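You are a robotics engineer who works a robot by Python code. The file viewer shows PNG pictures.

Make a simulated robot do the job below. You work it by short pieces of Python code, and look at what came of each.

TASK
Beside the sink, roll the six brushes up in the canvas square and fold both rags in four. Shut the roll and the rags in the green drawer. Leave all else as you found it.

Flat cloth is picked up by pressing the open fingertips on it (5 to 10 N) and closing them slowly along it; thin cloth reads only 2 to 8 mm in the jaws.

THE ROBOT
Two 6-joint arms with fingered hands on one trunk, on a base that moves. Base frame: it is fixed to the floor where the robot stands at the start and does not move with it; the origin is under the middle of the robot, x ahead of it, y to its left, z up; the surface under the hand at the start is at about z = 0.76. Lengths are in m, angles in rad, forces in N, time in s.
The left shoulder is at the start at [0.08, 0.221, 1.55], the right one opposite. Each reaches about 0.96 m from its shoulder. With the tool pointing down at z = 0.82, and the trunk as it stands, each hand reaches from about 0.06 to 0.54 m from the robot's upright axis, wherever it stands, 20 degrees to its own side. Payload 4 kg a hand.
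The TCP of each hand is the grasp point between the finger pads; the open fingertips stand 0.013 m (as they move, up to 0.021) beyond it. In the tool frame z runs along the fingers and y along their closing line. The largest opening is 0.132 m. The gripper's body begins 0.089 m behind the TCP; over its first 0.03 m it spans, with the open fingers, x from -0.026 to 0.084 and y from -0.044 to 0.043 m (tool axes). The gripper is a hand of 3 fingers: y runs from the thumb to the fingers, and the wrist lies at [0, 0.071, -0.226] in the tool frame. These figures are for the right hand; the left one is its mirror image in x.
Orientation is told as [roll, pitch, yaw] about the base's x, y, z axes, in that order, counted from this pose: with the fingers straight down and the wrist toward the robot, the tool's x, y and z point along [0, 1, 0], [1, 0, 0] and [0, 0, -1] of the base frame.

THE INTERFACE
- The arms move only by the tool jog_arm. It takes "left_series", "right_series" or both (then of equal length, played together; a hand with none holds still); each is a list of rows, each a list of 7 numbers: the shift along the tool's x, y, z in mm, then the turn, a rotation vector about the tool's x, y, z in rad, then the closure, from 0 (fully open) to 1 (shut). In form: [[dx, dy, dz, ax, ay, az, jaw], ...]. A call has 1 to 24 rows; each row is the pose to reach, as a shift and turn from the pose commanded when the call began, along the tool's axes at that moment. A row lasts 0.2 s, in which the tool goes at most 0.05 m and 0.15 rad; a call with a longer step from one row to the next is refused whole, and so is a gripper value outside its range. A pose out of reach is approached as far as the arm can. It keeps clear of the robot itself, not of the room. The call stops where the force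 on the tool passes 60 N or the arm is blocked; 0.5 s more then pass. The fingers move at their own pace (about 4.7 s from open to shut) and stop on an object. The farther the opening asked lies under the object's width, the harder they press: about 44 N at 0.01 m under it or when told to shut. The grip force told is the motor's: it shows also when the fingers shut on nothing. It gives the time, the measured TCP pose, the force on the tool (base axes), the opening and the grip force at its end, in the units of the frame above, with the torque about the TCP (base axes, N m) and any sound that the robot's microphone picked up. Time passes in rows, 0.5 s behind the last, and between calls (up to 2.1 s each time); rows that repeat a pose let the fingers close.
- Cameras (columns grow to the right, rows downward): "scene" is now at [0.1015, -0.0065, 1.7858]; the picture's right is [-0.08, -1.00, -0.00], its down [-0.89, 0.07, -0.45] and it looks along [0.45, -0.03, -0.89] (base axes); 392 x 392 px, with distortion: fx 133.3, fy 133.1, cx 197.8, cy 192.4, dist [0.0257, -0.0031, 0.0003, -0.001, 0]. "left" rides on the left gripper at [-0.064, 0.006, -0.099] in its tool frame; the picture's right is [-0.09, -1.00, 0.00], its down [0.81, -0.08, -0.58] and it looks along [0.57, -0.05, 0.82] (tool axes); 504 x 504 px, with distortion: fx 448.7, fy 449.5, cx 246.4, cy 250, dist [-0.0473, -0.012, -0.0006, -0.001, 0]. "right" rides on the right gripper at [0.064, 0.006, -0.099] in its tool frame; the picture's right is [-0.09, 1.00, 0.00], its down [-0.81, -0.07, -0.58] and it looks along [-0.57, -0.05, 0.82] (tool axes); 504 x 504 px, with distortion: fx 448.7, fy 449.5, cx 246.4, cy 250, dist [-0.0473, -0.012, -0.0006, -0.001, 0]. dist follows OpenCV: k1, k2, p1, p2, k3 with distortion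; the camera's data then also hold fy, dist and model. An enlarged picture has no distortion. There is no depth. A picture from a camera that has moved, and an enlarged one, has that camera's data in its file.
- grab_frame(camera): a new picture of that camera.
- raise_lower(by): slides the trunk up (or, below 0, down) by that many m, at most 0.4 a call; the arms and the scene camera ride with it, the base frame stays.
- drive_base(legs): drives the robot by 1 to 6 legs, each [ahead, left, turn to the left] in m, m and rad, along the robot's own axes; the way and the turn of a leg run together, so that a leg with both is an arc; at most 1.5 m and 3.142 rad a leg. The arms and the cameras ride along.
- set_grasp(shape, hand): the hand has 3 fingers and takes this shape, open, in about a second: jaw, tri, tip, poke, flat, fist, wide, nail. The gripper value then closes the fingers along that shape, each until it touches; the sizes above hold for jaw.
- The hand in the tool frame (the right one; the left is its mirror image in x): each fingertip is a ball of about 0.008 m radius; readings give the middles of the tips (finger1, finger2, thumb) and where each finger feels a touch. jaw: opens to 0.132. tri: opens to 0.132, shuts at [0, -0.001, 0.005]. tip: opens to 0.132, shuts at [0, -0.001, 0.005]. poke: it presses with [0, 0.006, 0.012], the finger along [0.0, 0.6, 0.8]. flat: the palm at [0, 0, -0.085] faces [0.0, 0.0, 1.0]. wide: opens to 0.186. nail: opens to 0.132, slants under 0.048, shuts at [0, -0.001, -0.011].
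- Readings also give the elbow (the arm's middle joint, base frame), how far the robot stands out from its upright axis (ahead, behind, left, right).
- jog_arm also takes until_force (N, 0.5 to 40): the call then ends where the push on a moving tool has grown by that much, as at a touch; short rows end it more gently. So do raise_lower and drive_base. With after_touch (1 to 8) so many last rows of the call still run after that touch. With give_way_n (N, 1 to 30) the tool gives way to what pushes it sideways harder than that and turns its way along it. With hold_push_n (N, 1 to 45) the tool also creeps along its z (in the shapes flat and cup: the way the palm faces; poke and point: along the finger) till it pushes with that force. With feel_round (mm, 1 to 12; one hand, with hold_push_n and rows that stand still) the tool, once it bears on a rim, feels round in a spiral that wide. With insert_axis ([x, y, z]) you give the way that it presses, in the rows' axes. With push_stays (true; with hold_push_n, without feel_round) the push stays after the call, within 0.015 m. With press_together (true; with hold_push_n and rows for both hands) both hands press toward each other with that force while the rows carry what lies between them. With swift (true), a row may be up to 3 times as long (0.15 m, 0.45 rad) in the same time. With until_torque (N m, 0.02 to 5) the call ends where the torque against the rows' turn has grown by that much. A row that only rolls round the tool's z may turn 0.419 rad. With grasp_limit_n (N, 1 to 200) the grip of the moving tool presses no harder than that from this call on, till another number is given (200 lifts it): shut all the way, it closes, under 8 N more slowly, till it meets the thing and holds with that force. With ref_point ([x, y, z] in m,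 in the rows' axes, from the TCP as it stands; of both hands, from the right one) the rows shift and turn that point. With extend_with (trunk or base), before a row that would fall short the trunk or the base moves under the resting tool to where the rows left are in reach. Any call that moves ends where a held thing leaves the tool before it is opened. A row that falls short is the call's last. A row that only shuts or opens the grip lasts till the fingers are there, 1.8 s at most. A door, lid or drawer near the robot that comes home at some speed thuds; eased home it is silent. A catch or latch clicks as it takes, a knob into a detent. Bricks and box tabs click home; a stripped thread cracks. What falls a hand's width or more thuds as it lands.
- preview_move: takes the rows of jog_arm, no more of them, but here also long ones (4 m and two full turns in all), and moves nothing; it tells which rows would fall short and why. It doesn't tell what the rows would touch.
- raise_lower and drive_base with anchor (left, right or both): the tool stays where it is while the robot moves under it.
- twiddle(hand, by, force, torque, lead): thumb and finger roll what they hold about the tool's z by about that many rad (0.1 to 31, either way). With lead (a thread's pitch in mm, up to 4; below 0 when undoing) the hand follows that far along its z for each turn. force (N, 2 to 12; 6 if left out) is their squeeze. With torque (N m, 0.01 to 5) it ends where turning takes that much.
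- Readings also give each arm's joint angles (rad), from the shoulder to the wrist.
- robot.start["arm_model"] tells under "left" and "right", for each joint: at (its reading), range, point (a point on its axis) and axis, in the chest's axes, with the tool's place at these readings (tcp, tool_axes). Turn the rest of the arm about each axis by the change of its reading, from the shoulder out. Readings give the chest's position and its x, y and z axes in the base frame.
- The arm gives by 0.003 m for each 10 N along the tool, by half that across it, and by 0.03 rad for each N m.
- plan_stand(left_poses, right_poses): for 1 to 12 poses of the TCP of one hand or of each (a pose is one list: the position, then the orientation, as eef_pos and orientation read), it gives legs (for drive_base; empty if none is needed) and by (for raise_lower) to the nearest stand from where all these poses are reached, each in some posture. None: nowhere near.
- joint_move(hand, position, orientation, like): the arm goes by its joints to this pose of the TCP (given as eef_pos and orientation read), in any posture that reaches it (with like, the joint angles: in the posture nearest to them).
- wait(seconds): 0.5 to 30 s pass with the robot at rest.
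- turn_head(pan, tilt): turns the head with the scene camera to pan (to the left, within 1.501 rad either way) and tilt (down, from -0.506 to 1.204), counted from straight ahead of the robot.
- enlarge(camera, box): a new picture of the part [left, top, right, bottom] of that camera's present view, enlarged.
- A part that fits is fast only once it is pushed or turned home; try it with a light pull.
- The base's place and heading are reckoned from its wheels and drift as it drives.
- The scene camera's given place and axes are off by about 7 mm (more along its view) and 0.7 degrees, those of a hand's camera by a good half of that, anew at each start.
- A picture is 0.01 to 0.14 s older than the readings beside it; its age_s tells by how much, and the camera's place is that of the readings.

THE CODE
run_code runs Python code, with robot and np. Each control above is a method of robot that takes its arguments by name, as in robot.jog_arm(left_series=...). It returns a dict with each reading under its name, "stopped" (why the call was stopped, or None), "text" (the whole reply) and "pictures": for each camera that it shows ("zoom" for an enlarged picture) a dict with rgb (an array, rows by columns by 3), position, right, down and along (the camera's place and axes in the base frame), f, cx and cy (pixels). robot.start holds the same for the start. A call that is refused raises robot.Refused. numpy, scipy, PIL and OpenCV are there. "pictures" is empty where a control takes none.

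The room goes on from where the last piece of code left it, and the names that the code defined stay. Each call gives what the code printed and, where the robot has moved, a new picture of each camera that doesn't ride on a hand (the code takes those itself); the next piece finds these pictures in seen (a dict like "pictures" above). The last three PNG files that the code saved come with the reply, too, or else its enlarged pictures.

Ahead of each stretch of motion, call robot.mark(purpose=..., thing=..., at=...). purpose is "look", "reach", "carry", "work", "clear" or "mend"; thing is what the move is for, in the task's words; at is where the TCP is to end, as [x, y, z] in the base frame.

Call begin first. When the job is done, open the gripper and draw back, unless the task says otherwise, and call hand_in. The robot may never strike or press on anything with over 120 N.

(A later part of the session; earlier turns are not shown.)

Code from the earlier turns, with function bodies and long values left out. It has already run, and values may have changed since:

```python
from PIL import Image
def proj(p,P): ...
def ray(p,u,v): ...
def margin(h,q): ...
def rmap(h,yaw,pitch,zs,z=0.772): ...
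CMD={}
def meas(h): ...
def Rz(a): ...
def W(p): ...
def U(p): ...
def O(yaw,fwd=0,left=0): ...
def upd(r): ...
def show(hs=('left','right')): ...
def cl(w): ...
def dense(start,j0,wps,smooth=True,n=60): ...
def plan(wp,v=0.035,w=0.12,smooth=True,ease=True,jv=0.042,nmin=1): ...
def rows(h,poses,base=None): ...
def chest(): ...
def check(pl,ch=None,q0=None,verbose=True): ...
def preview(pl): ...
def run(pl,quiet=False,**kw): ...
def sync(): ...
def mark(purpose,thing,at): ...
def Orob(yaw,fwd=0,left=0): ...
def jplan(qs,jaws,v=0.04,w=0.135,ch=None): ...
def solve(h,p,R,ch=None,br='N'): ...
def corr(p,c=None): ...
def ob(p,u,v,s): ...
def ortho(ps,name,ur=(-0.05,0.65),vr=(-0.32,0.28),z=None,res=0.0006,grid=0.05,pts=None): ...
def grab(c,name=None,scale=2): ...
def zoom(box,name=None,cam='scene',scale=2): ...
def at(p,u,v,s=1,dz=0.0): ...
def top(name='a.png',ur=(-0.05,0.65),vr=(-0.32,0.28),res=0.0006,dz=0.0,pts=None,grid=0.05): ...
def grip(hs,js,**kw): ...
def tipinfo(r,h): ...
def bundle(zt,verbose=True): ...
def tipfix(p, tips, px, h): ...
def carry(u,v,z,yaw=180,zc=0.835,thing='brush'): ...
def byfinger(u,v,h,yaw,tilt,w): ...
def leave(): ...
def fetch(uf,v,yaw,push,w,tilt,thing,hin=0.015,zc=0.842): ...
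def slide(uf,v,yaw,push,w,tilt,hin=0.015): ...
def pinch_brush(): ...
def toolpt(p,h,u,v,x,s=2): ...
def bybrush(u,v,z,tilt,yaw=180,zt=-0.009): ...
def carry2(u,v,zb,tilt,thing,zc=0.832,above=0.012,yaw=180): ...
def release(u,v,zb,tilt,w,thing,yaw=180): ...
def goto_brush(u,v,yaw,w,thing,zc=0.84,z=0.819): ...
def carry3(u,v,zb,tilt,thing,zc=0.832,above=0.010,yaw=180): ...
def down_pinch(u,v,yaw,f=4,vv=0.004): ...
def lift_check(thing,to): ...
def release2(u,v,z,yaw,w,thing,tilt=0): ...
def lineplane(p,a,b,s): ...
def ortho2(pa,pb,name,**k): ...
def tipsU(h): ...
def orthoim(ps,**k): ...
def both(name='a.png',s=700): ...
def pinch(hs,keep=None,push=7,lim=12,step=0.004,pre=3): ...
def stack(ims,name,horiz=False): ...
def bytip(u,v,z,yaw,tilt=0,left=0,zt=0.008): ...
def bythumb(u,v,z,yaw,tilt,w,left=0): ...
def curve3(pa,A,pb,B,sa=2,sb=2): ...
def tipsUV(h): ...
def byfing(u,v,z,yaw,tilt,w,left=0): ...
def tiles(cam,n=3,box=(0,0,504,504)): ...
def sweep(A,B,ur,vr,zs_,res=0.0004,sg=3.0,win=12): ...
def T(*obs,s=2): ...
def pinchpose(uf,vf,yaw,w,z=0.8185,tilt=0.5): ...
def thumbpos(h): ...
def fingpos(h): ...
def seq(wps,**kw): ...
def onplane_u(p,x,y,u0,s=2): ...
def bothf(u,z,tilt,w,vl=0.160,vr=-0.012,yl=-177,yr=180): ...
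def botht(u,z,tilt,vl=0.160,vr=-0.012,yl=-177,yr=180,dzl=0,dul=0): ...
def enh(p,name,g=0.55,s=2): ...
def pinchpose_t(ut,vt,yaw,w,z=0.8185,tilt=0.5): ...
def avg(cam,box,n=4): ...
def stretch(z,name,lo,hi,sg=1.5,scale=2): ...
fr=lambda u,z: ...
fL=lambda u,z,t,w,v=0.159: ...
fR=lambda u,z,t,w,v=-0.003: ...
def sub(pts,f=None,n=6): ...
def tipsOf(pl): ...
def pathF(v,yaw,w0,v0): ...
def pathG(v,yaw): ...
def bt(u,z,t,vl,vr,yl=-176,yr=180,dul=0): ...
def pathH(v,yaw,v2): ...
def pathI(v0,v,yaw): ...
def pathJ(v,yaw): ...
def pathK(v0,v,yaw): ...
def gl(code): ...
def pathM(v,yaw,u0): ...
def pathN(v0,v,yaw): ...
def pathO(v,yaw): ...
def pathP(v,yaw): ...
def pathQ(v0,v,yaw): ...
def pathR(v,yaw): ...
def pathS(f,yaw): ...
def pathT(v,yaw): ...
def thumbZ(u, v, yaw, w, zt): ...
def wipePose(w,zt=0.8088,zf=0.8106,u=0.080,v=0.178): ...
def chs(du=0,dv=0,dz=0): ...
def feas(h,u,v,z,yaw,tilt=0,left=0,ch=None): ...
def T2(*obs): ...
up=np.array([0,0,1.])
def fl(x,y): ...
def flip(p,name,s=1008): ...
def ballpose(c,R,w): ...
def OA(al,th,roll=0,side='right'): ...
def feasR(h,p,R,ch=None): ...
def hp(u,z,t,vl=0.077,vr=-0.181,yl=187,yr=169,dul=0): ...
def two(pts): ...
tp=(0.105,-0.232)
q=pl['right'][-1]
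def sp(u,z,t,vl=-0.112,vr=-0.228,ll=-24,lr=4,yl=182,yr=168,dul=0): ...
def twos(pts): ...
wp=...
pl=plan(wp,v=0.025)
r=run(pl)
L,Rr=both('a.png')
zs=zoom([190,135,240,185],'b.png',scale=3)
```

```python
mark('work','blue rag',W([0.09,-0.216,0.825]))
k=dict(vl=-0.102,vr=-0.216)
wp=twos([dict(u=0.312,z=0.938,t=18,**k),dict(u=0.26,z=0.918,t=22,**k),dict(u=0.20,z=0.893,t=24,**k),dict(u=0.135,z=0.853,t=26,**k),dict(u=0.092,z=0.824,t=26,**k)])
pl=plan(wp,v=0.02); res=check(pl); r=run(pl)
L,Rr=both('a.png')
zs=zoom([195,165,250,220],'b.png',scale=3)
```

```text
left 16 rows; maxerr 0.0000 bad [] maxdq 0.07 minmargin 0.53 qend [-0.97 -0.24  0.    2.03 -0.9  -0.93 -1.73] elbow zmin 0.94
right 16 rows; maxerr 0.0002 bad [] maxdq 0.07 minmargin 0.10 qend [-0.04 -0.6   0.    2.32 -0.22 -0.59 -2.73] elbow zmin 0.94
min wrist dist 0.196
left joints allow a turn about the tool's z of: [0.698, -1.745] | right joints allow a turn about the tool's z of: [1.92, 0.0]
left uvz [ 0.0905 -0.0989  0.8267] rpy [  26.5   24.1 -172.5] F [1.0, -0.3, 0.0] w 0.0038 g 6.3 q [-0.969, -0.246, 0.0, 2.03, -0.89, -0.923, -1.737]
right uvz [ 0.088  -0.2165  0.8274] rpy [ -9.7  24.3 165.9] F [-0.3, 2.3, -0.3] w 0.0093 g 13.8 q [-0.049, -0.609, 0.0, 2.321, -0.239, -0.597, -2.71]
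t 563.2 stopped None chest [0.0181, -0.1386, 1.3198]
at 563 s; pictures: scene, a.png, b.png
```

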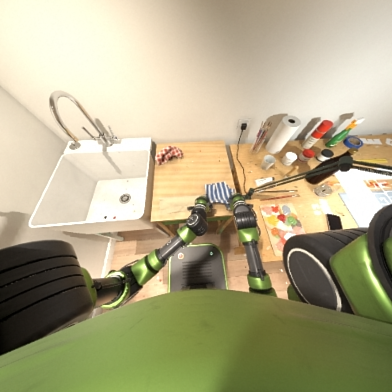

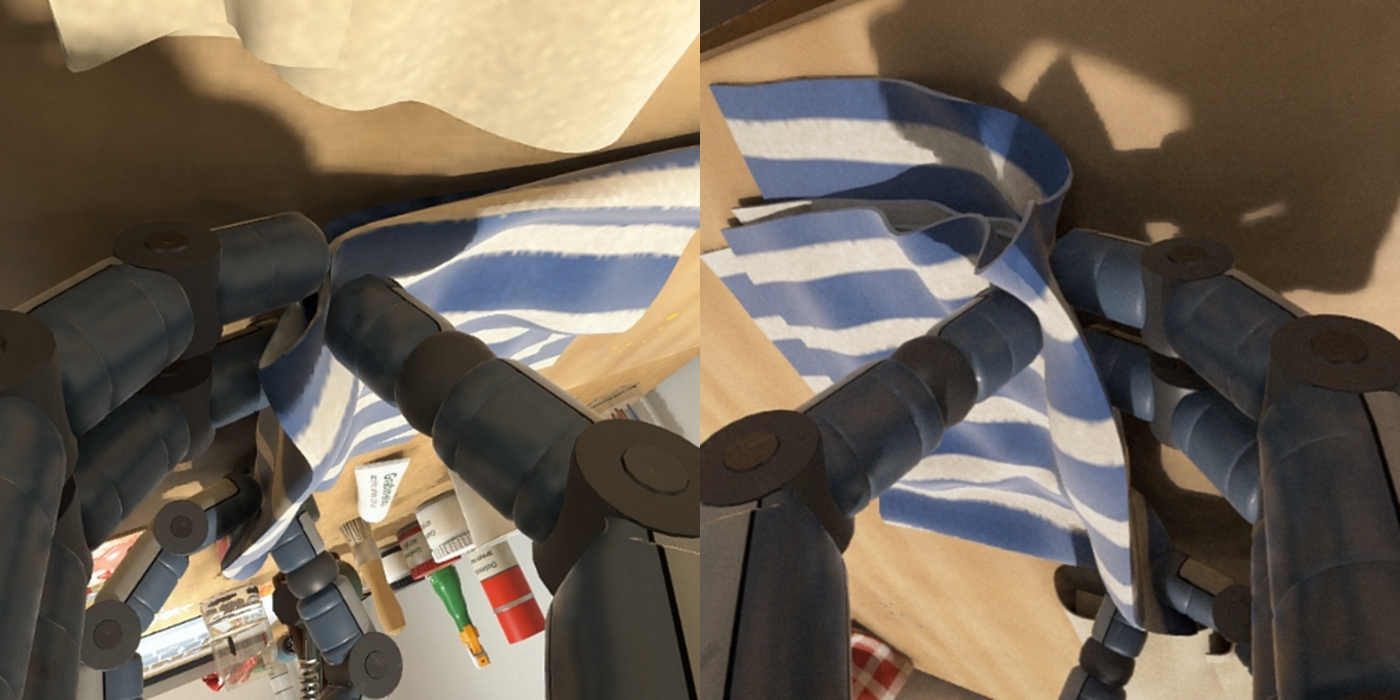

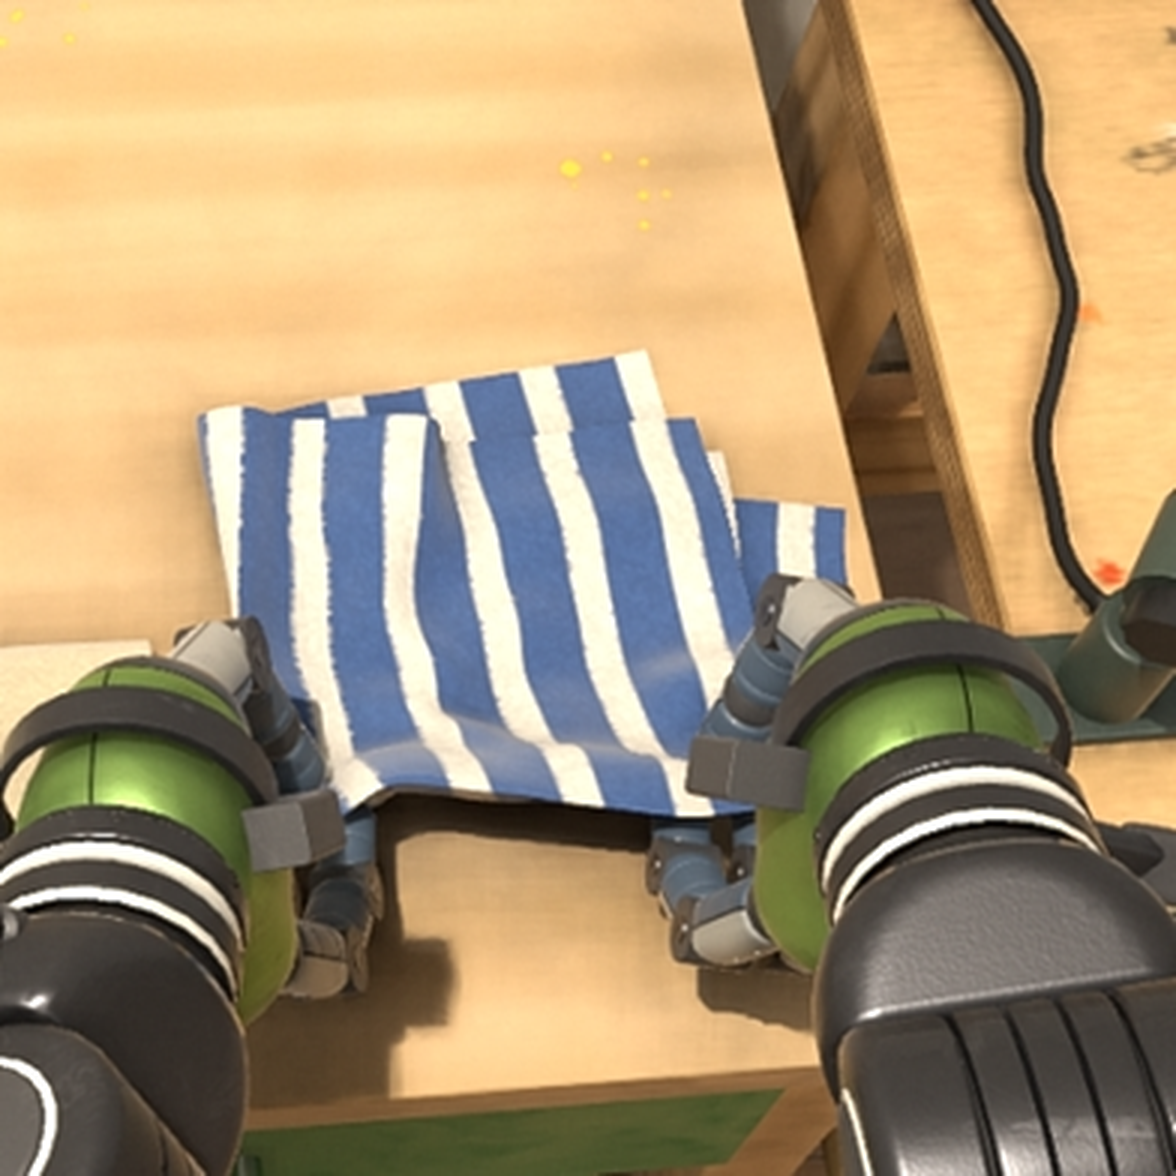

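```python
for n,(x,y) in {'top outer':(695,420),'top inner':(645,350),'bot inner':(722,452),'bot outer':(845,510)}.items(): print(n,np.round(at(zs,x,y,3,0.004),3))
def prev(h,pose):
    r=robot.preview_move(**{h+'_series':rows(h,[pose])}); print(h,np.round(U(pose[0]),3),r['text'][:330].replace('\n',' | '))
for t in (30,45):
    for lf in (-15,-25):
        ps=byfing(0.004,-0.11,0.767,180,t,0.08,lf); print(t,lf,feasR('left',U(ps[0]),ps[1])); prev('left',ps)
    ps=byfing(0.004,-0.23,0.767,172,t,0.08,5); print(t,feasR('right',U(ps[0]),ps[1])); prev('right',ps)
for y in (92,105,120):
    print(y,[(t,feas('right',0.05,-0.17,0.818,y,t)) for t in (0,10,20,30)])
print([(y,feas('right',0.32,-0.12,0.818,y,0)) for y in (170,180,188)])
```

```text
top outer [ 0.212 -0.233  0.804]
top inner [ 0.237 -0.222  0.804]
bot inner [ 0.2   -0.239  0.804]
bot outer [ 0.178 -0.271  0.804]
30 -15 (0.65, 1.92)
left [ 0.043 -0.106  0.795] every row is in reach | left fingertips at the last pose, as now bent (base frame): [[0.378, -0.188, 0.784], [0.378, -0.212, 0.788], [0.392, -0.197, 0.795]]
30 -25 (0.62, 1.95)
left [ 0.043 -0.103  0.794] every row is in reach | left fingertips at the last pose, as now bent (base frame): [[0.378, -0.187, 0.781], [0.377, -0.21, 0.789], [0.391, -0.194, 0.795]]
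30 (0.3, 2.24)
right [ 0.043 -0.238  0.794] right hand would fall short: row 1 (row 1: joint 6 at its end (1 is at the shoulder); short by 0.021 m and 0.035 rad; the last pose is in reach with the trunk moved by 0.2 m; with extend_with the robot looks for a place from which the rows are in reach) | right fingertips at the last pose, as now bent (base frame): [[0.392, -0.341
45 -15 (0.52, 1.81)
left [ 0.035 -0.104  0.804] every row is in reach | left fingertips at the last pose, as now bent (base frame): [[0.372, -0.188, 0.792], [0.371, -0.212, 0.795], [0.382, -0.196, 0.806]]
45 -25 (0.56, 1.84)
left [ 0.035 -0.1    0.803] every row is in reach | left fingertips at the last pose, as now bent (base frame): [[0.372, -0.186, 0.789], [0.37, -0.209, 0.796], [0.382, -0.192, 0.805]]
45 (0.31, 2.14)
right [ 0.034 -0.239  0.804] right hand would fall short: row 1 (row 1: joint 6 at its end (1 is at the shoulder); short by 0.023 m and 0.122 rad; the last pose is in reach with the trunk moved by 0.25 m; with extend_with the robot looks for a place from which the rows are in reach) | right fingertips at the last pose, as now bent (base frame): [[0.386, -0.34
92 [(0, (-0.11, 0.94)), (10, (0.01, 0.95)), (20, (0.13, 0.96)), (30, (0.24, 0.97))]
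105 [(0, (0.03, 0.95)), (10, (0.15, 0.95)), (20, (0.27, 0.96)), (30, (0.3, 0.97))]
120 [(0, (0.2, 0.95)), (10, (0.3, 0.96)), (20, (0.28, 0.97)), (30, (0.29, 0.98))]
[(170, (0.27, 0.98)), (180, (0.07, 0.98)), (188, (-0.09, 0.98))]
at 563 s; pictures: scene
```

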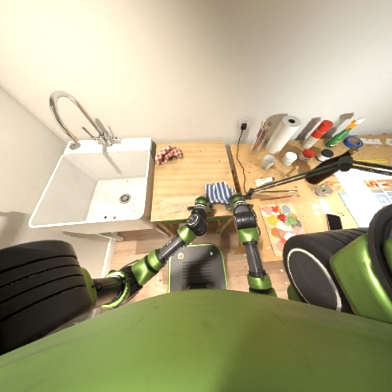

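```python
mark('mend','blue rag',W([0.30,0.03,1.08]))
wp={'right':[(W([0.084,-0.217,0.834]),O(168,22,4),cl(0.03)),(W([0.085,-0.22,0.875]),O(168,16,8),cl(0.045)),(W([0.17,-0.20,0.92]),O(168,10,25),cl(0.05)),(W([0.285,-0.13,0.925]),O(170,4,50),cl(0.05))],
    'left':[(CMD['left'][0],CMD['left'][1],1.0),(CMD['left'][0]+0.004*up,CMD['left'][1],1.0),(W([0.19,-0.04,0.96]),O(186,20,-18),1.0),(W([0.30,0.03,1.08]),O(190,16,-8),1.0)]}
pl=plan(wp,v=0.03); res=check(pl); r=run(pl)
R1=grab('right'); flip(R1,'a.png')
zs=zoom([160,120,230,190],'b.png',scale=3)
```

```text
right 21 rows; maxerr 0.0002 bad [] maxdq 0.14 minmargin 0.04 qend [ 0.16  0.22  0.    1.79  0.68 -1.26 -2.75] elbow zmin 0.94
left 21 rows; maxerr 0.0000 bad [] maxdq 0.14 minmargin 0.32 qend [-0.4   0.52  0.    2.03 -0.35 -1.63 -2.69] elbow zmin 0.94
min wrist dist 0.196
left joints allow a turn about the tool's z of: [0.349, -0.873] | right joints allow a turn about the tool's z of: [1.396, -0.175]
right uvz [ 0.2843 -0.1309  0.9227] rpy [-50.1  -4.5 171.9] F [-1.4, 2.5, -1.8] w 0.0486 g 0.0 q [0.159, 0.204, 0.0, 1.815, 0.682, -1.267, -2.744]
left uvz [0.3007 0.0308 1.0789] rpy [  10.9   14.2 -168.7] F [-0.2, 0.4, -0.2] w 0.0038 g 6.0 q [-0.4, 0.511, 0.0, 2.056, -0.346, -1.641, -2.69]
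t 568.0 stopped None chest [0.0208, -0.1387, 1.3198]
at 569 s; pictures: scene, a.png, b.png
```

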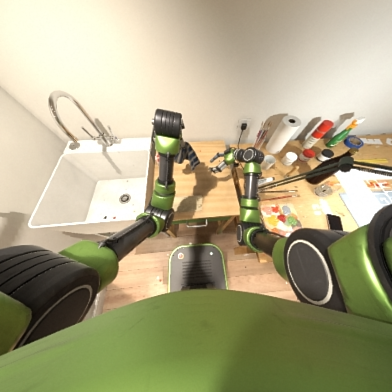

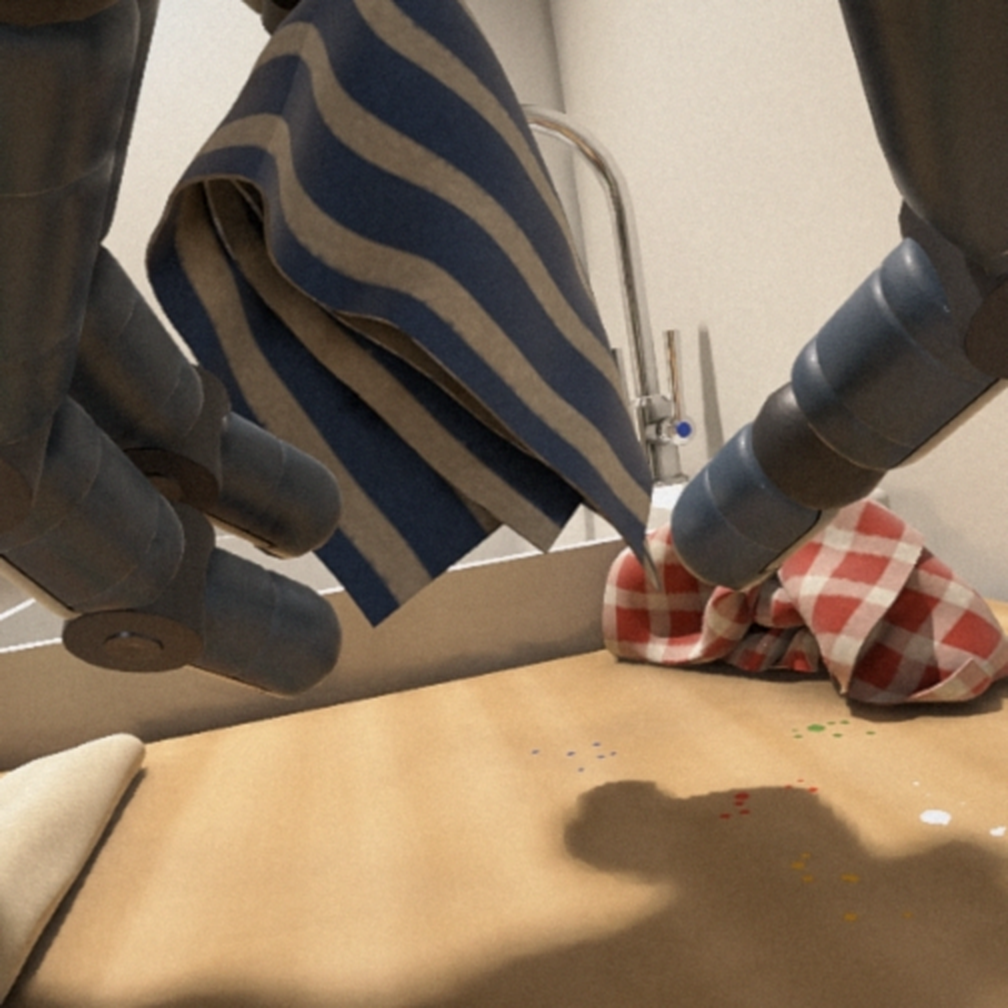

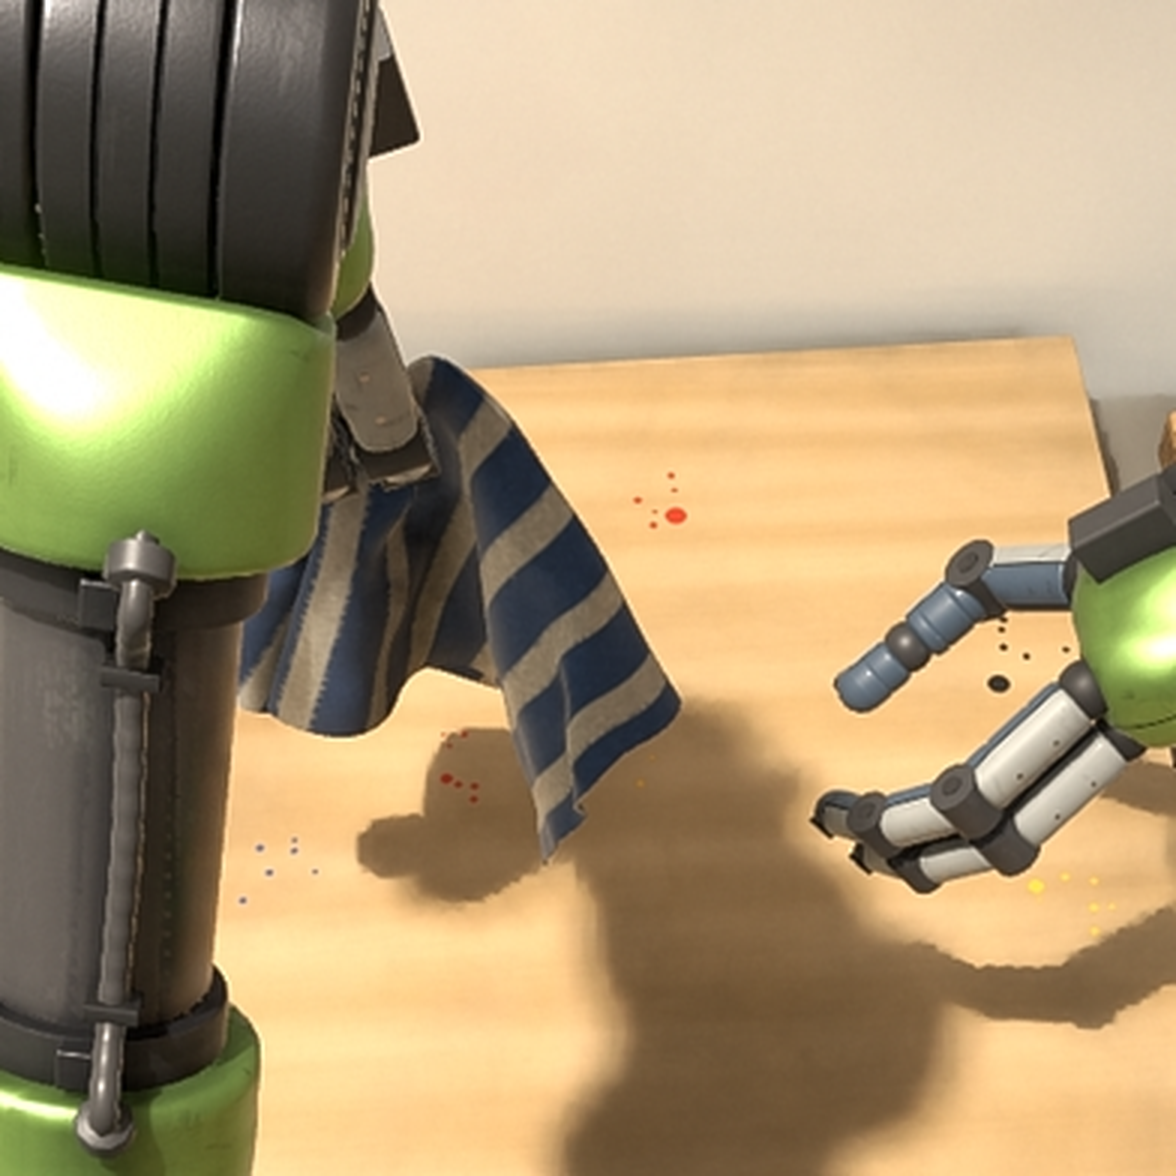

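```python
print('near outer',T2((R1,)+fl(374,625)+(2,),(zs,545,862,3)))
print('far outer?',T2((R1,)+fl(657,590)+(2,),(zs,545,862,3)), T2((R1,)+fl(657,590)+(2,),(zs,500,686,3)))
print('spine end',T2((R1,)+fl(275,270)+(2,),(zs,681,706,3)),T2((R1,)+fl(146,262)+(2,),(zs,545,862,3)))
zr=zoom([150,170,340,360],cam='right'); enh(zr,'a.png',g=0.55); Image.open('a.png').rotate(180).save('a.png')
L1=grab('left','b.png')
for q in [(374,625),(546,552),(657,590)]:
    c=corr(R1); x,y=fl(*q); d=ray(c,x/2,y/2); print(q,[np.round(U(c['position']+d/np.linalg.norm(d)*t),3).tolist() for t in (0.2,0.24,0.28)],[np.round(proj(corr(zs),c['position']+d/np.linalg.norm(d)*t)*3).tolist() for t in (0.2,0.24,0.28)])
```

```text
near outer (array([ 0.2674, -0.0136,  0.8915]), [[-2.6, 2.7], [0.3, 1.9]])
far outer? (array([ 0.3202, -0.0186,  0.8703]), [[38.0, -35.6], [2.4, -26.1]]) (array([ 0.3534, -0.0014,  0.8837]), [[-2.8, 3.1], [-0.2, 2.3]])
spine end (array([ 0.259 , -0.0586,  0.9803]), [[-5.4, 6.1], [-0.3, 3.7]]) (array([ 0.2149, -0.0123,  0.9871]), [[15.5, -14.5], [-0.7, -11.9]])
(374, 625) [[0.265, -0.061, 0.9], [0.265, -0.021, 0.892], [0.266, 0.018, 0.884]] [[678.0, 851.0], [567.0, 869.0], [457.0, 887.0]]
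(546, 552) [[0.304, -0.064, 0.909], [0.313, -0.025, 0.903], [0.322, 0.013, 0.898]] [[678.0, 743.0], [568.0, 740.0], [461.0, 737.0]]
(657, 590) [[0.326, -0.072, 0.898], [0.339, -0.035, 0.89], [0.352, 0.002, 0.882]] [[695.0, 714.0], [592.0, 706.0], [491.0, 698.0]]
at 570 s; pictures: a.png, b.png
```

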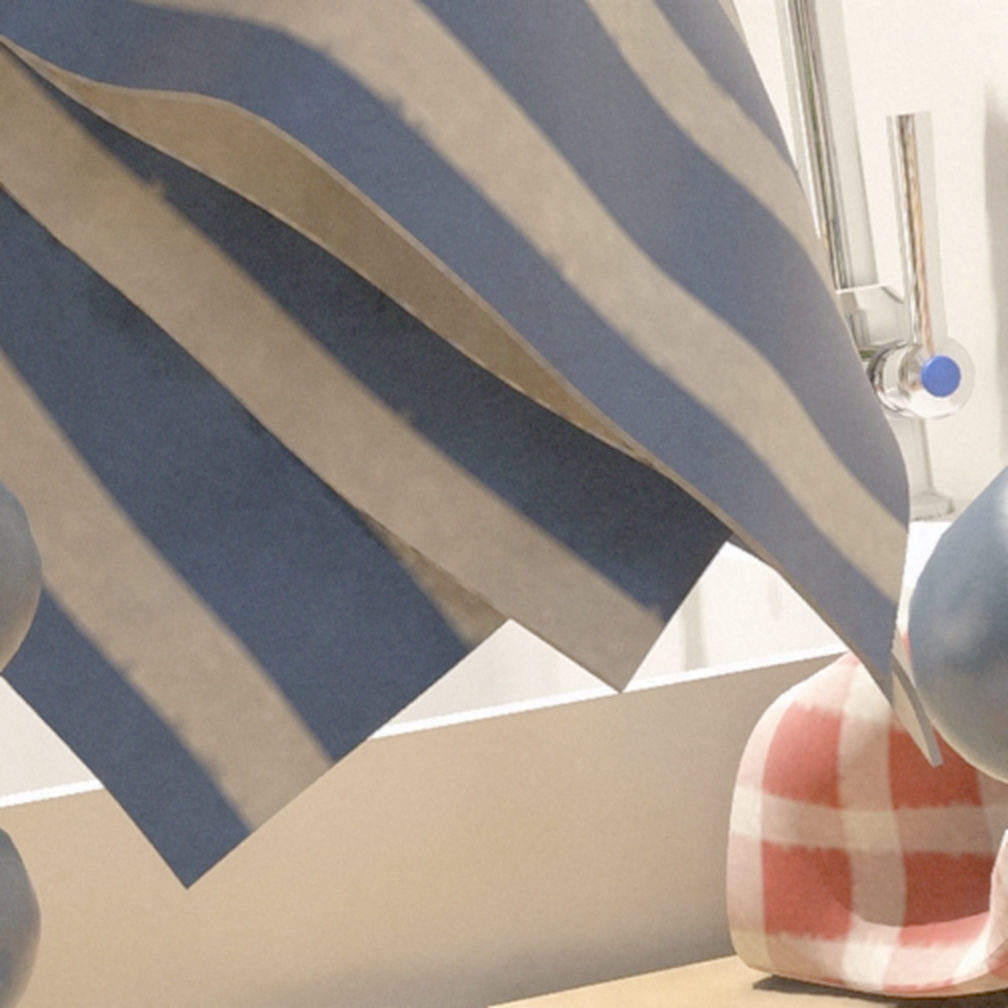

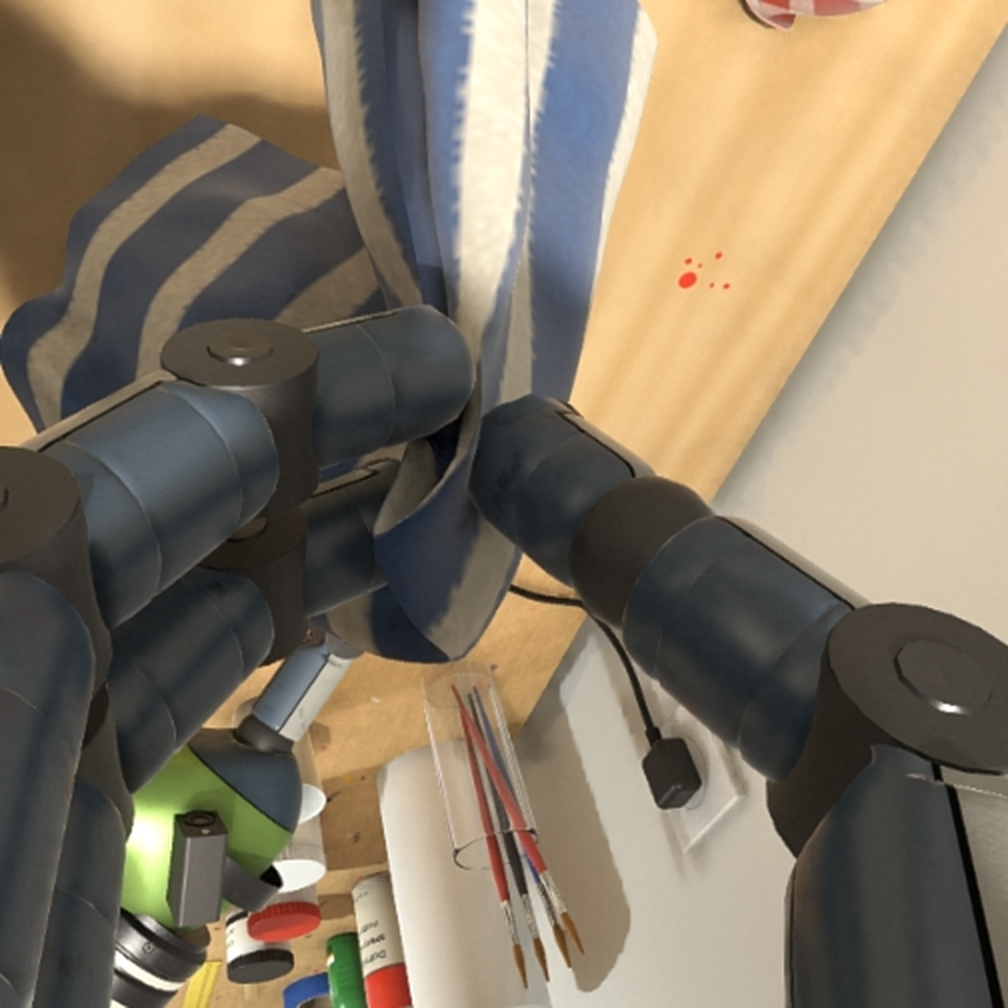

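```python
C0=T((zr,)+fl(188,888),(L1,200,117)); print('corner',C0)
print('s1 near',T((zr,)+fl(248,833),(L1,227,124)))
print('s1 far',T((zr,)+fl(336,765),(L1,262,140)))
print('s2 near',T((zr,)+fl(475,648),(L1,322,167)))
print('edge'); curve3(R1,[fl(345,590),fl(315,553),fl(230,410),fl(190,345)],L1,[(200,117),(160,142),(120,172),(85,205),(68,240),(62,285),(30,298),(5,330)])
for th in (60,75): print(th,[(al,feasR('right',[0.268,-0.014,0.91],OA(al,th))) for al in (0,15,30,45,60)])
```

```text
corner (array([ 0.2725, -0.0104,  0.889 ]), [[-0.2, 0.1], [-0.1, -0.0]])
s1 near (array([ 0.2798, -0.0092,  0.8933]), [[-0.7, 0.2], [-0.3, -0.1]])
s1 far (array([ 0.2898, -0.0098,  0.8988]), [[0.4, -0.1], [0.2, 0.1]])
s2 near (array([ 0.3064, -0.0104,  0.9086]), [[0.4, -0.2], [0.2, 0.1]])
edge
(662, 417) [([0.2598, -0.0164, 0.9016], [152.0, 148.0], np.float64(0.2)), ([0.2597, -0.0166, 0.9016], [151.0, 149.0], np.float64(0.2))]
(692, 454) [([0.2537, -0.0177, 0.9128], [126.0, 167.0], np.float64(0.0))]
(777, 597) [([0.24, -0.0324, 0.9517], [59.0, 286.0], np.float64(0.2)), ([0.24, -0.0325, 0.9517], [58.0, 287.0], np.float64(0.2))]
(817, 662) [([0.2331, -0.0295, 0.9687], [19.0, 313.0], np.float64(0.0))]
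60 [(0, (0.37, 1.79)), (15, (0.65, 1.92)), (30, (0.57, 1.99)), (45, (0.55, 2.01)), (60, (0.59, 1.97))]
75 [(0, (0.48, 1.7)), (15, (0.73, 1.84)), (30, (0.65, 1.91)), (45, (0.64, 1.93)), (60, (0.69, 1.87))]
at 570 s; pictures: none, as the robot has not moved
```

```python
for al,th in [(15,100),(25,100),(15,90),(25,90),(30,85)]:
    RG=OA(al,th); pG=ballpose([0.277,-0.014,0.970],RG,0.036)
    wp={'right':[(W([0.235,-0.085,0.945]),OA(50,(th+55)/2),cl(0.042)),(pG[0]-0.045*RG[:,2],RG,cl(0.036)),pG],
        'left':[(CMD['left'][0]+0.04*up,CMD['left'][1],1.0),(CMD['left'][0]+0.06*up,CMD['left'][1],1.0),(CMD['left'][0]+0.06*up,CMD['left'][1],1.0)]}
    pl=plan(wp,v=0.025); print(al,th); res=check(pl)
```

```text
15 100
right 16 rows; maxerr 0.0002 bad [] maxdq 0.72 minmargin 0.29 qend [-0.68 -0.09  0.    1.73 -1.68 -1.11  0.1 ] elbow zmin 0.94
left 16 rows; maxerr 0.0001 bad [] maxdq 0.02 minmargin 0.24 qend [-0.4   0.65  0.    2.05 -0.35 -1.77 -2.74] elbow zmin 1.01
min wrist dist 0.399
25 100
right 14 rows; maxerr 0.0002 bad [] maxdq 0.77 minmargin 0.29 qend [-0.57 -0.15  0.    1.79 -1.69 -0.83  0.14] elbow zmin 0.94
left 14 rows; maxerr 0.0001 bad [] maxdq 0.02 minmargin 0.24 qend [-0.4   0.65  0.    2.05 -0.35 -1.77 -2.74] elbow zmin 1.01
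min wrist dist 0.399
15 90
right 15 rows; maxerr 0.0002 bad [] maxdq 0.48 minmargin 0.29 qend [-0.68 -0.09  0.    1.85 -1.48 -1.12 -0.21] elbow zmin 0.94
left 15 rows; maxerr 0.0001 bad [] maxdq 0.02 minmargin 0.24 qend [-0.4   0.65  0.    2.05 -0.35 -1.77 -2.74] elbow zmin 1.01
min wrist dist 0.395
25 90
right 14 rows; maxerr 0.0001 bad [] maxdq 0.50 minmargin 0.29 qend [-0.57 -0.15  0.    1.91 -1.4  -0.85 -0.25] elbow zmin 0.94
left 14 rows; maxerr 0.0001 bad [] maxdq 0.02 minmargin 0.24 qend [-0.4   0.65  0.    2.05 -0.35 -1.77 -2.74] elbow zmin 1.01
min wrist dist 0.398
30 85
right 13 rows; maxerr 0.0002 bad [] maxdq 0.42 minmargin 0.29 qend [-0.51 -0.16  0.    1.98 -1.19 -0.75 -0.5 ] elbow zmin 0.94
left 13 rows; maxerr 0.0001 bad [] maxdq 0.02 minmargin 0.24 qend [-0.4   0.65  0.    2.05 -0.35 -1.77 -2.74] elbow zmin 1.01
min wrist dist 0.387
at 570 s; pictures: none, as the robot has not moved
```

```python
RG=OA(16,92); pG=ballpose([0.277,-0.014,0.970],RG,0.036)
mark('reach','blue rag',pG[0])
lp=CMD['left']
wp={'right':[(W([0.228,-0.062,0.935]),OA(32,62),cl(0.042)),(pG[0]-0.05*RG[:,2]-0.008*up,OA(16,88),cl(0.036)),(pG[0]-0.028*RG[:,2],RG,cl(0.036))],
    'left':[(lp[0]+0.05*up,lp[1],1.0),(lp[0]+0.06*up,lp[1],1.0),(lp[0]+0.06*up,lp[1],1.0)]}
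pl=plan(wp,v=0.025); res=check(pl); r=run(pl)
R1=grab('right'); flip(R1,'a.png'); L1=grab('left','b.png')
```

```text
right 14 rows; maxerr 0.0002 bad [] maxdq 0.28 minmargin 0.31 qend [-0.7  -0.17  0.    1.9  -1.52 -1.12 -0.14] elbow zmin 0.94
left 14 rows; maxerr 0.0001 bad [] maxdq 0.02 minmargin 0.24 qend [-0.4   0.65  0.    2.05 -0.35 -1.77 -2.74] elbow zmin 1.01
min wrist dist 0.359
left joints allow a turn about the tool's z of: [0.349, -0.698] | right joints allow a turn about the tool's z of: [4.189, -1.396]
right uvz [ 0.2455 -0.0236  0.9669] rpy [-91.8  -0.2 106. ] F [-3.4, 4.2, 0.0] w 0.0362 g 0.2 q [-0.709, -0.176, 0.0, 1.906, -1.52, -1.126, -0.143]
left uvz [0.3002 0.031  1.1395] rpy [  10.9   14.3 -168.7] F [-0.9, 1.1, -0.4] w 0.0038 g 5.8 q [-0.4, 0.646, 0.0, 2.061, -0.353, -1.773, -2.738]
t 573.7 stopped None chest [0.0202, -0.1383, 1.3198]
at 574 s; pictures: scene, a.png, b.png
```

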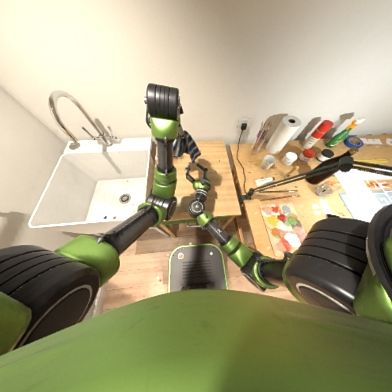

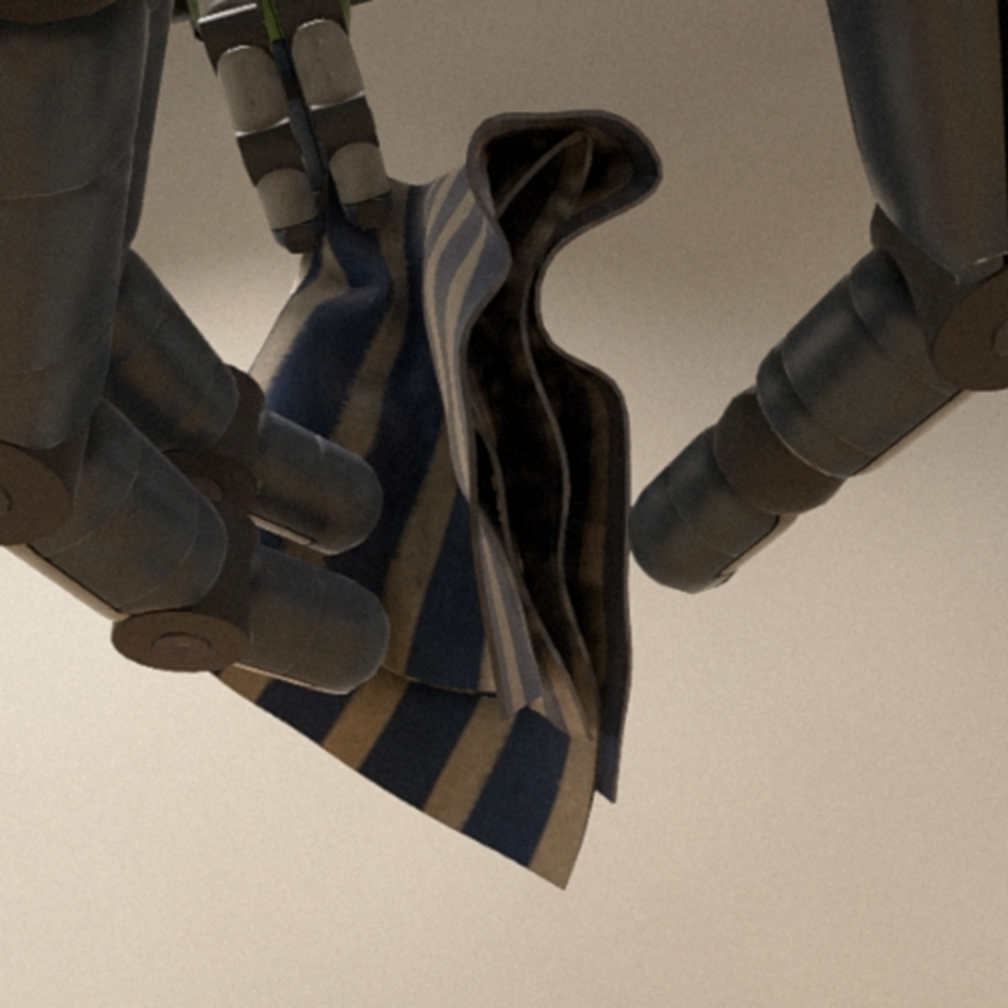

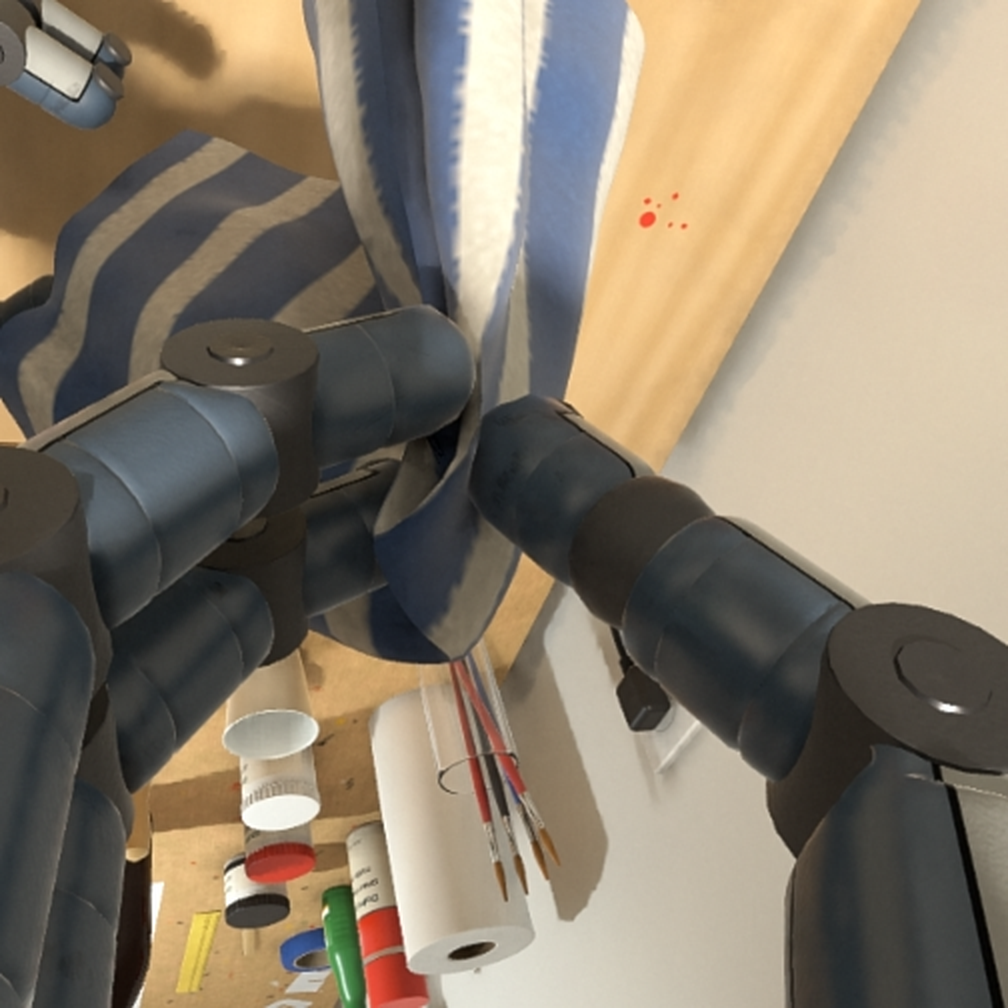

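```python
C1=T((R1,)+fl(508,718),(L1,190,129)); print(C1)
curve3(R1,[fl(495,670),fl(480,600),fl(470,520)],L1,[(190,129),(150,155),(110,185),(75,215),(58,245),(52,290)])
```

```text
(array([ 0.2693, -0.0144,  0.95  ]), [[0.2, -0.1], [0.0, 0.2]])
(512, 337) [([0.2661, -0.014, 0.957], [178.0, 136.0], np.float64(0.1))]
(527, 407) [([0.2611, -0.0139, 0.9671], [159.0, 149.0], np.float64(0.1))]
(537, 487) [([0.2546, -0.0152, 0.9783], [133.0, 168.0], np.float64(0.1))]
at 574 s; pictures: none, as the robot has not moved
```

```python
pG=ballpose([0.2735,-0.0155,0.971],RG,0.026)
pl=plan({'right':[pG]},v=0.012); pl['right']+=[(pG[0],RG,cl(0.012)),(pG[0],RG,1.0),(pG[0],RG,1.0),(pG[0],RG,1.0)]
r=run(pl,grasp_limit_n=12); tipinfo(r,'right')
R1=grab('right'); enh(R1,'a.png',g=0.55); Image.open('a.png').rotate(180).save('a.png'); L1=grab('left','b.png')
```

```text
right joints allow a turn about the tool's z of: [4.189, -1.396]
right uvz [ 0.2689 -0.0178  0.9687] rpy [-91.7  -0.2 106. ] F [-3.1, 4.4, -0.1] w 0.0 g 12.1 q [-0.677, -0.119, 0.0, 1.857, -1.51, -1.094, -0.155]
t 577.5 stopped None chest [0.0203, -0.1382, 1.3198]
right tips z-ZT [0.1569, 0.1817, 0.169] tool [[0.012, 0.0042, 0.0063], [-0.0128, 0.0055, 0.0066], [-0.0002, -0.0061, 0.0051]] touch None meanF [-3.07, 4.37, 0.03]
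at 578 s; pictures: scene, a.png, b.png
```

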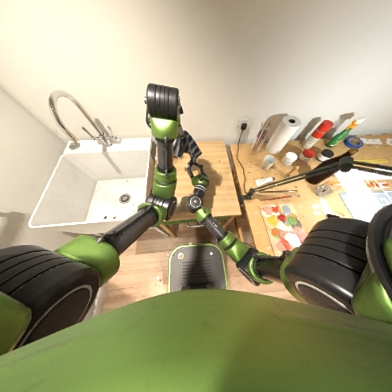

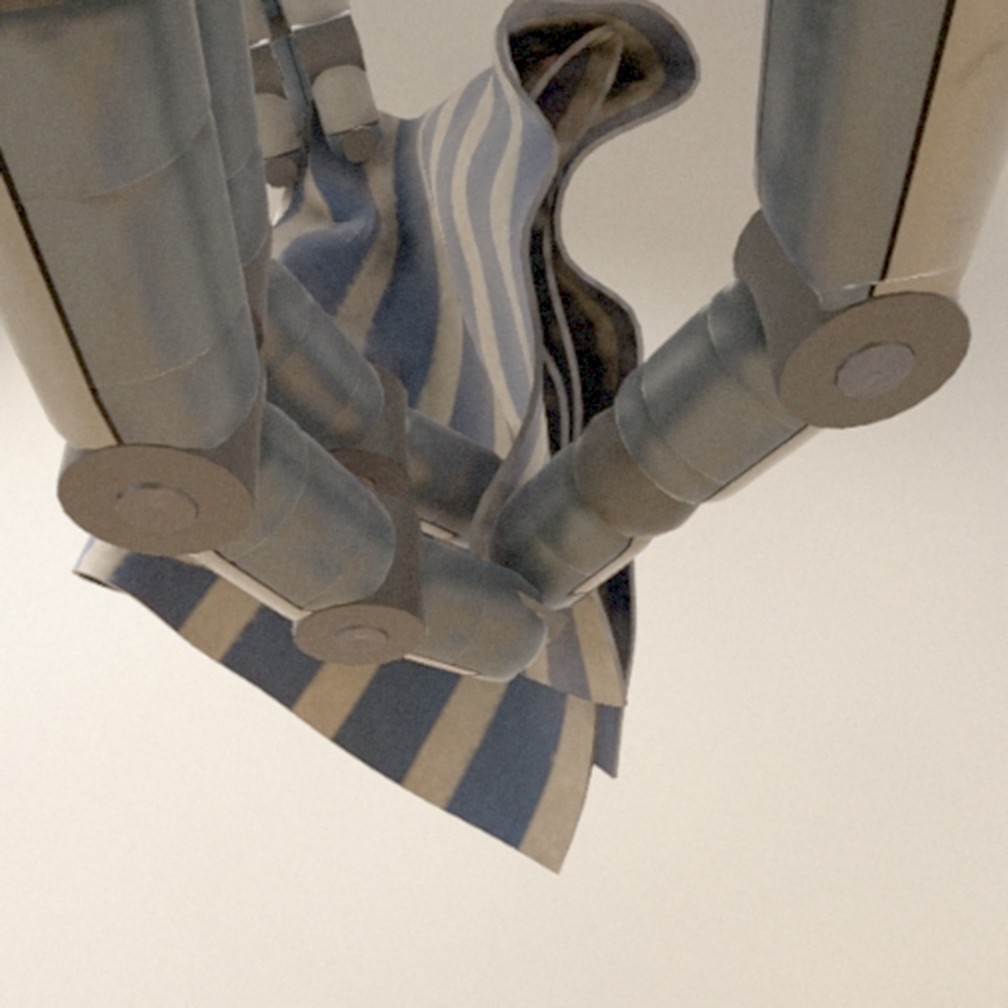

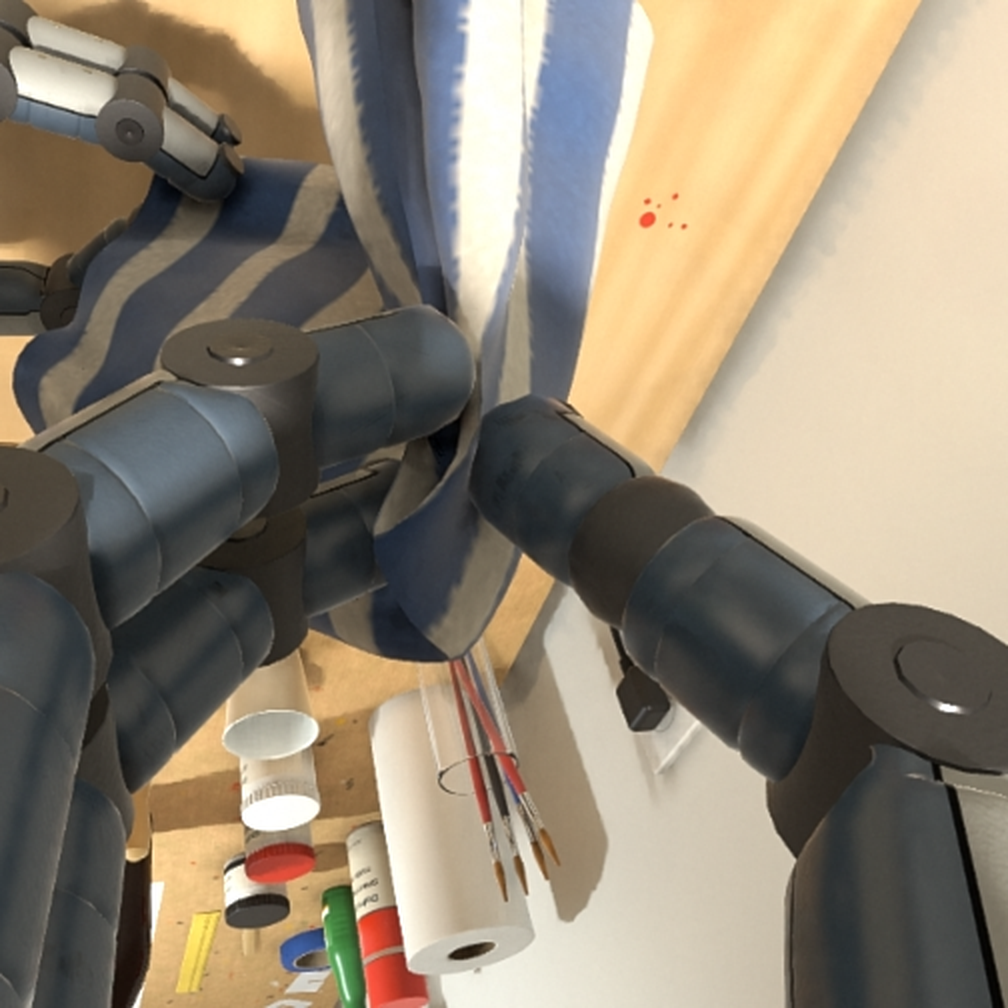

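```python
mark('carry','blue rag',W([0.31,-0.085,1.18]))
wp={'right':[(W([0.285,-0.075,1.04]),OA(18,58),1.0),(W([0.30,-0.10,1.11]),O(135,30),1.0),(W([0.305,-0.10,1.14]),O(152,26),1.0),(W([0.31,-0.085,1.18]),O(165,22),1.0)],
    'left':[(W([0.305,0.05,1.11]),O(190,15,-12),1.0),(W([0.31,0.045,1.05]),O(190,12,-24),cl(0.004)),(W([0.31,0.045,1.03]),O(190,10,-34),cl(0.032)),(W([0.295,0.07,0.955]),O(188,5,-52),cl(0.05))]}
pl=plan(wp,v=0.03); res=check(pl)
print([(round(float(np.linalg.norm(a[0]-b[0])),3),round(0.132*(1-a[2]),3)) for a,b in zip(pl['left'],pl['right'])])
```

```text
right 21 rows; maxerr 0.0002 bad [] maxdq 0.27 minmargin 0.16 qend [-0.38  0.7   0.    2.09 -0.5  -1.76 -2.84] elbow zmin 0.94
left 21 rows; maxerr 0.0002 bad [] maxdq 0.14 minmargin 0.24 qend [ 0.05  0.23  0.    1.85  0.63 -1.21 -2.64] elbow zmin 0.96
min wrist dist 0.184
[(0.172, np.float64(0.0)), (0.162, np.float64(0.0)), (0.155, np.float64(0.0)), (0.151, np.float64(0.0)), (0.147, np.float64(0.0)), (0.143, np.float64(0.0)), (0.139, np.float64(0.001)), (0.139, np.float64(0.002)), (0.141, np.float64(0.002)), (0.146, np.float64(0.003)), (0.152, np.float64(0.003)), (0.157, np.float64(0.004)), (0.162, np.float64(0.01)), (0.166, np.float64(0.015)), (0.169, np.float64(0.021)), (0.174, np.float64(0.026)), (0.181, np.float64(0.031)), (0.196, np.float64(0.037)), (0.222, np.float64(0.042)), (0.256, np.float64(0.048)), (0.274, np.float64(0.05))]
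at 578 s; pictures: none, as the robot has not moved
```

```python
def armgap(res):
    out=[]
    for a,b in zip(res['left'],res['right']):
        t=np.linspace(0,1,12)[:,None]
        A_=np.vstack([a[3]+(a[4]-a[3])*t,a[4]+(a[5]-a[4])*t*0.6]); B_=np.vstack([b[3]+(b[4]-b[3])*t,b[4]+(b[5]-b[4])*t*0.6])
        out.append(np.linalg.norm(A_[:,None]-B_[None],axis=2).min())
    return round(float(min(out)),3)
g_=armgap(res); print(g_)
if g_>0.125:
    r=run(pl)
    L1=grab('left'); flip(L1,'a.png'); zs=zoom([165,105,245,185],'b.png',scale=3)
```

```text
0.156
left joints allow a turn about the tool's z of: [0.175, -1.396] | right joints allow a turn about the tool's z of: [0.698, -0.175]
right uvz [ 0.3099 -0.085   1.178 ] rpy [ -5.7  21.  163.8] F [-1.2, 1.6, -0.9] w 0.0 g 12.4 q [-0.382, 0.693, 0.0, 2.098, -0.506, -1.768, -2.843]
left uvz [0.2952 0.0713 0.9542] rpy [  52.5   -1.8 -173.1] F [-0.2, -1.0, -0.9] w 0.0483 g 0.1 q [0.052, 0.22, 0.0, 1.859, 0.641, -1.211, -2.646]
t 583.0 stopped None chest [0.0209, -0.1371, 1.3198]
at 584 s; pictures: scene, a.png, b.png
```

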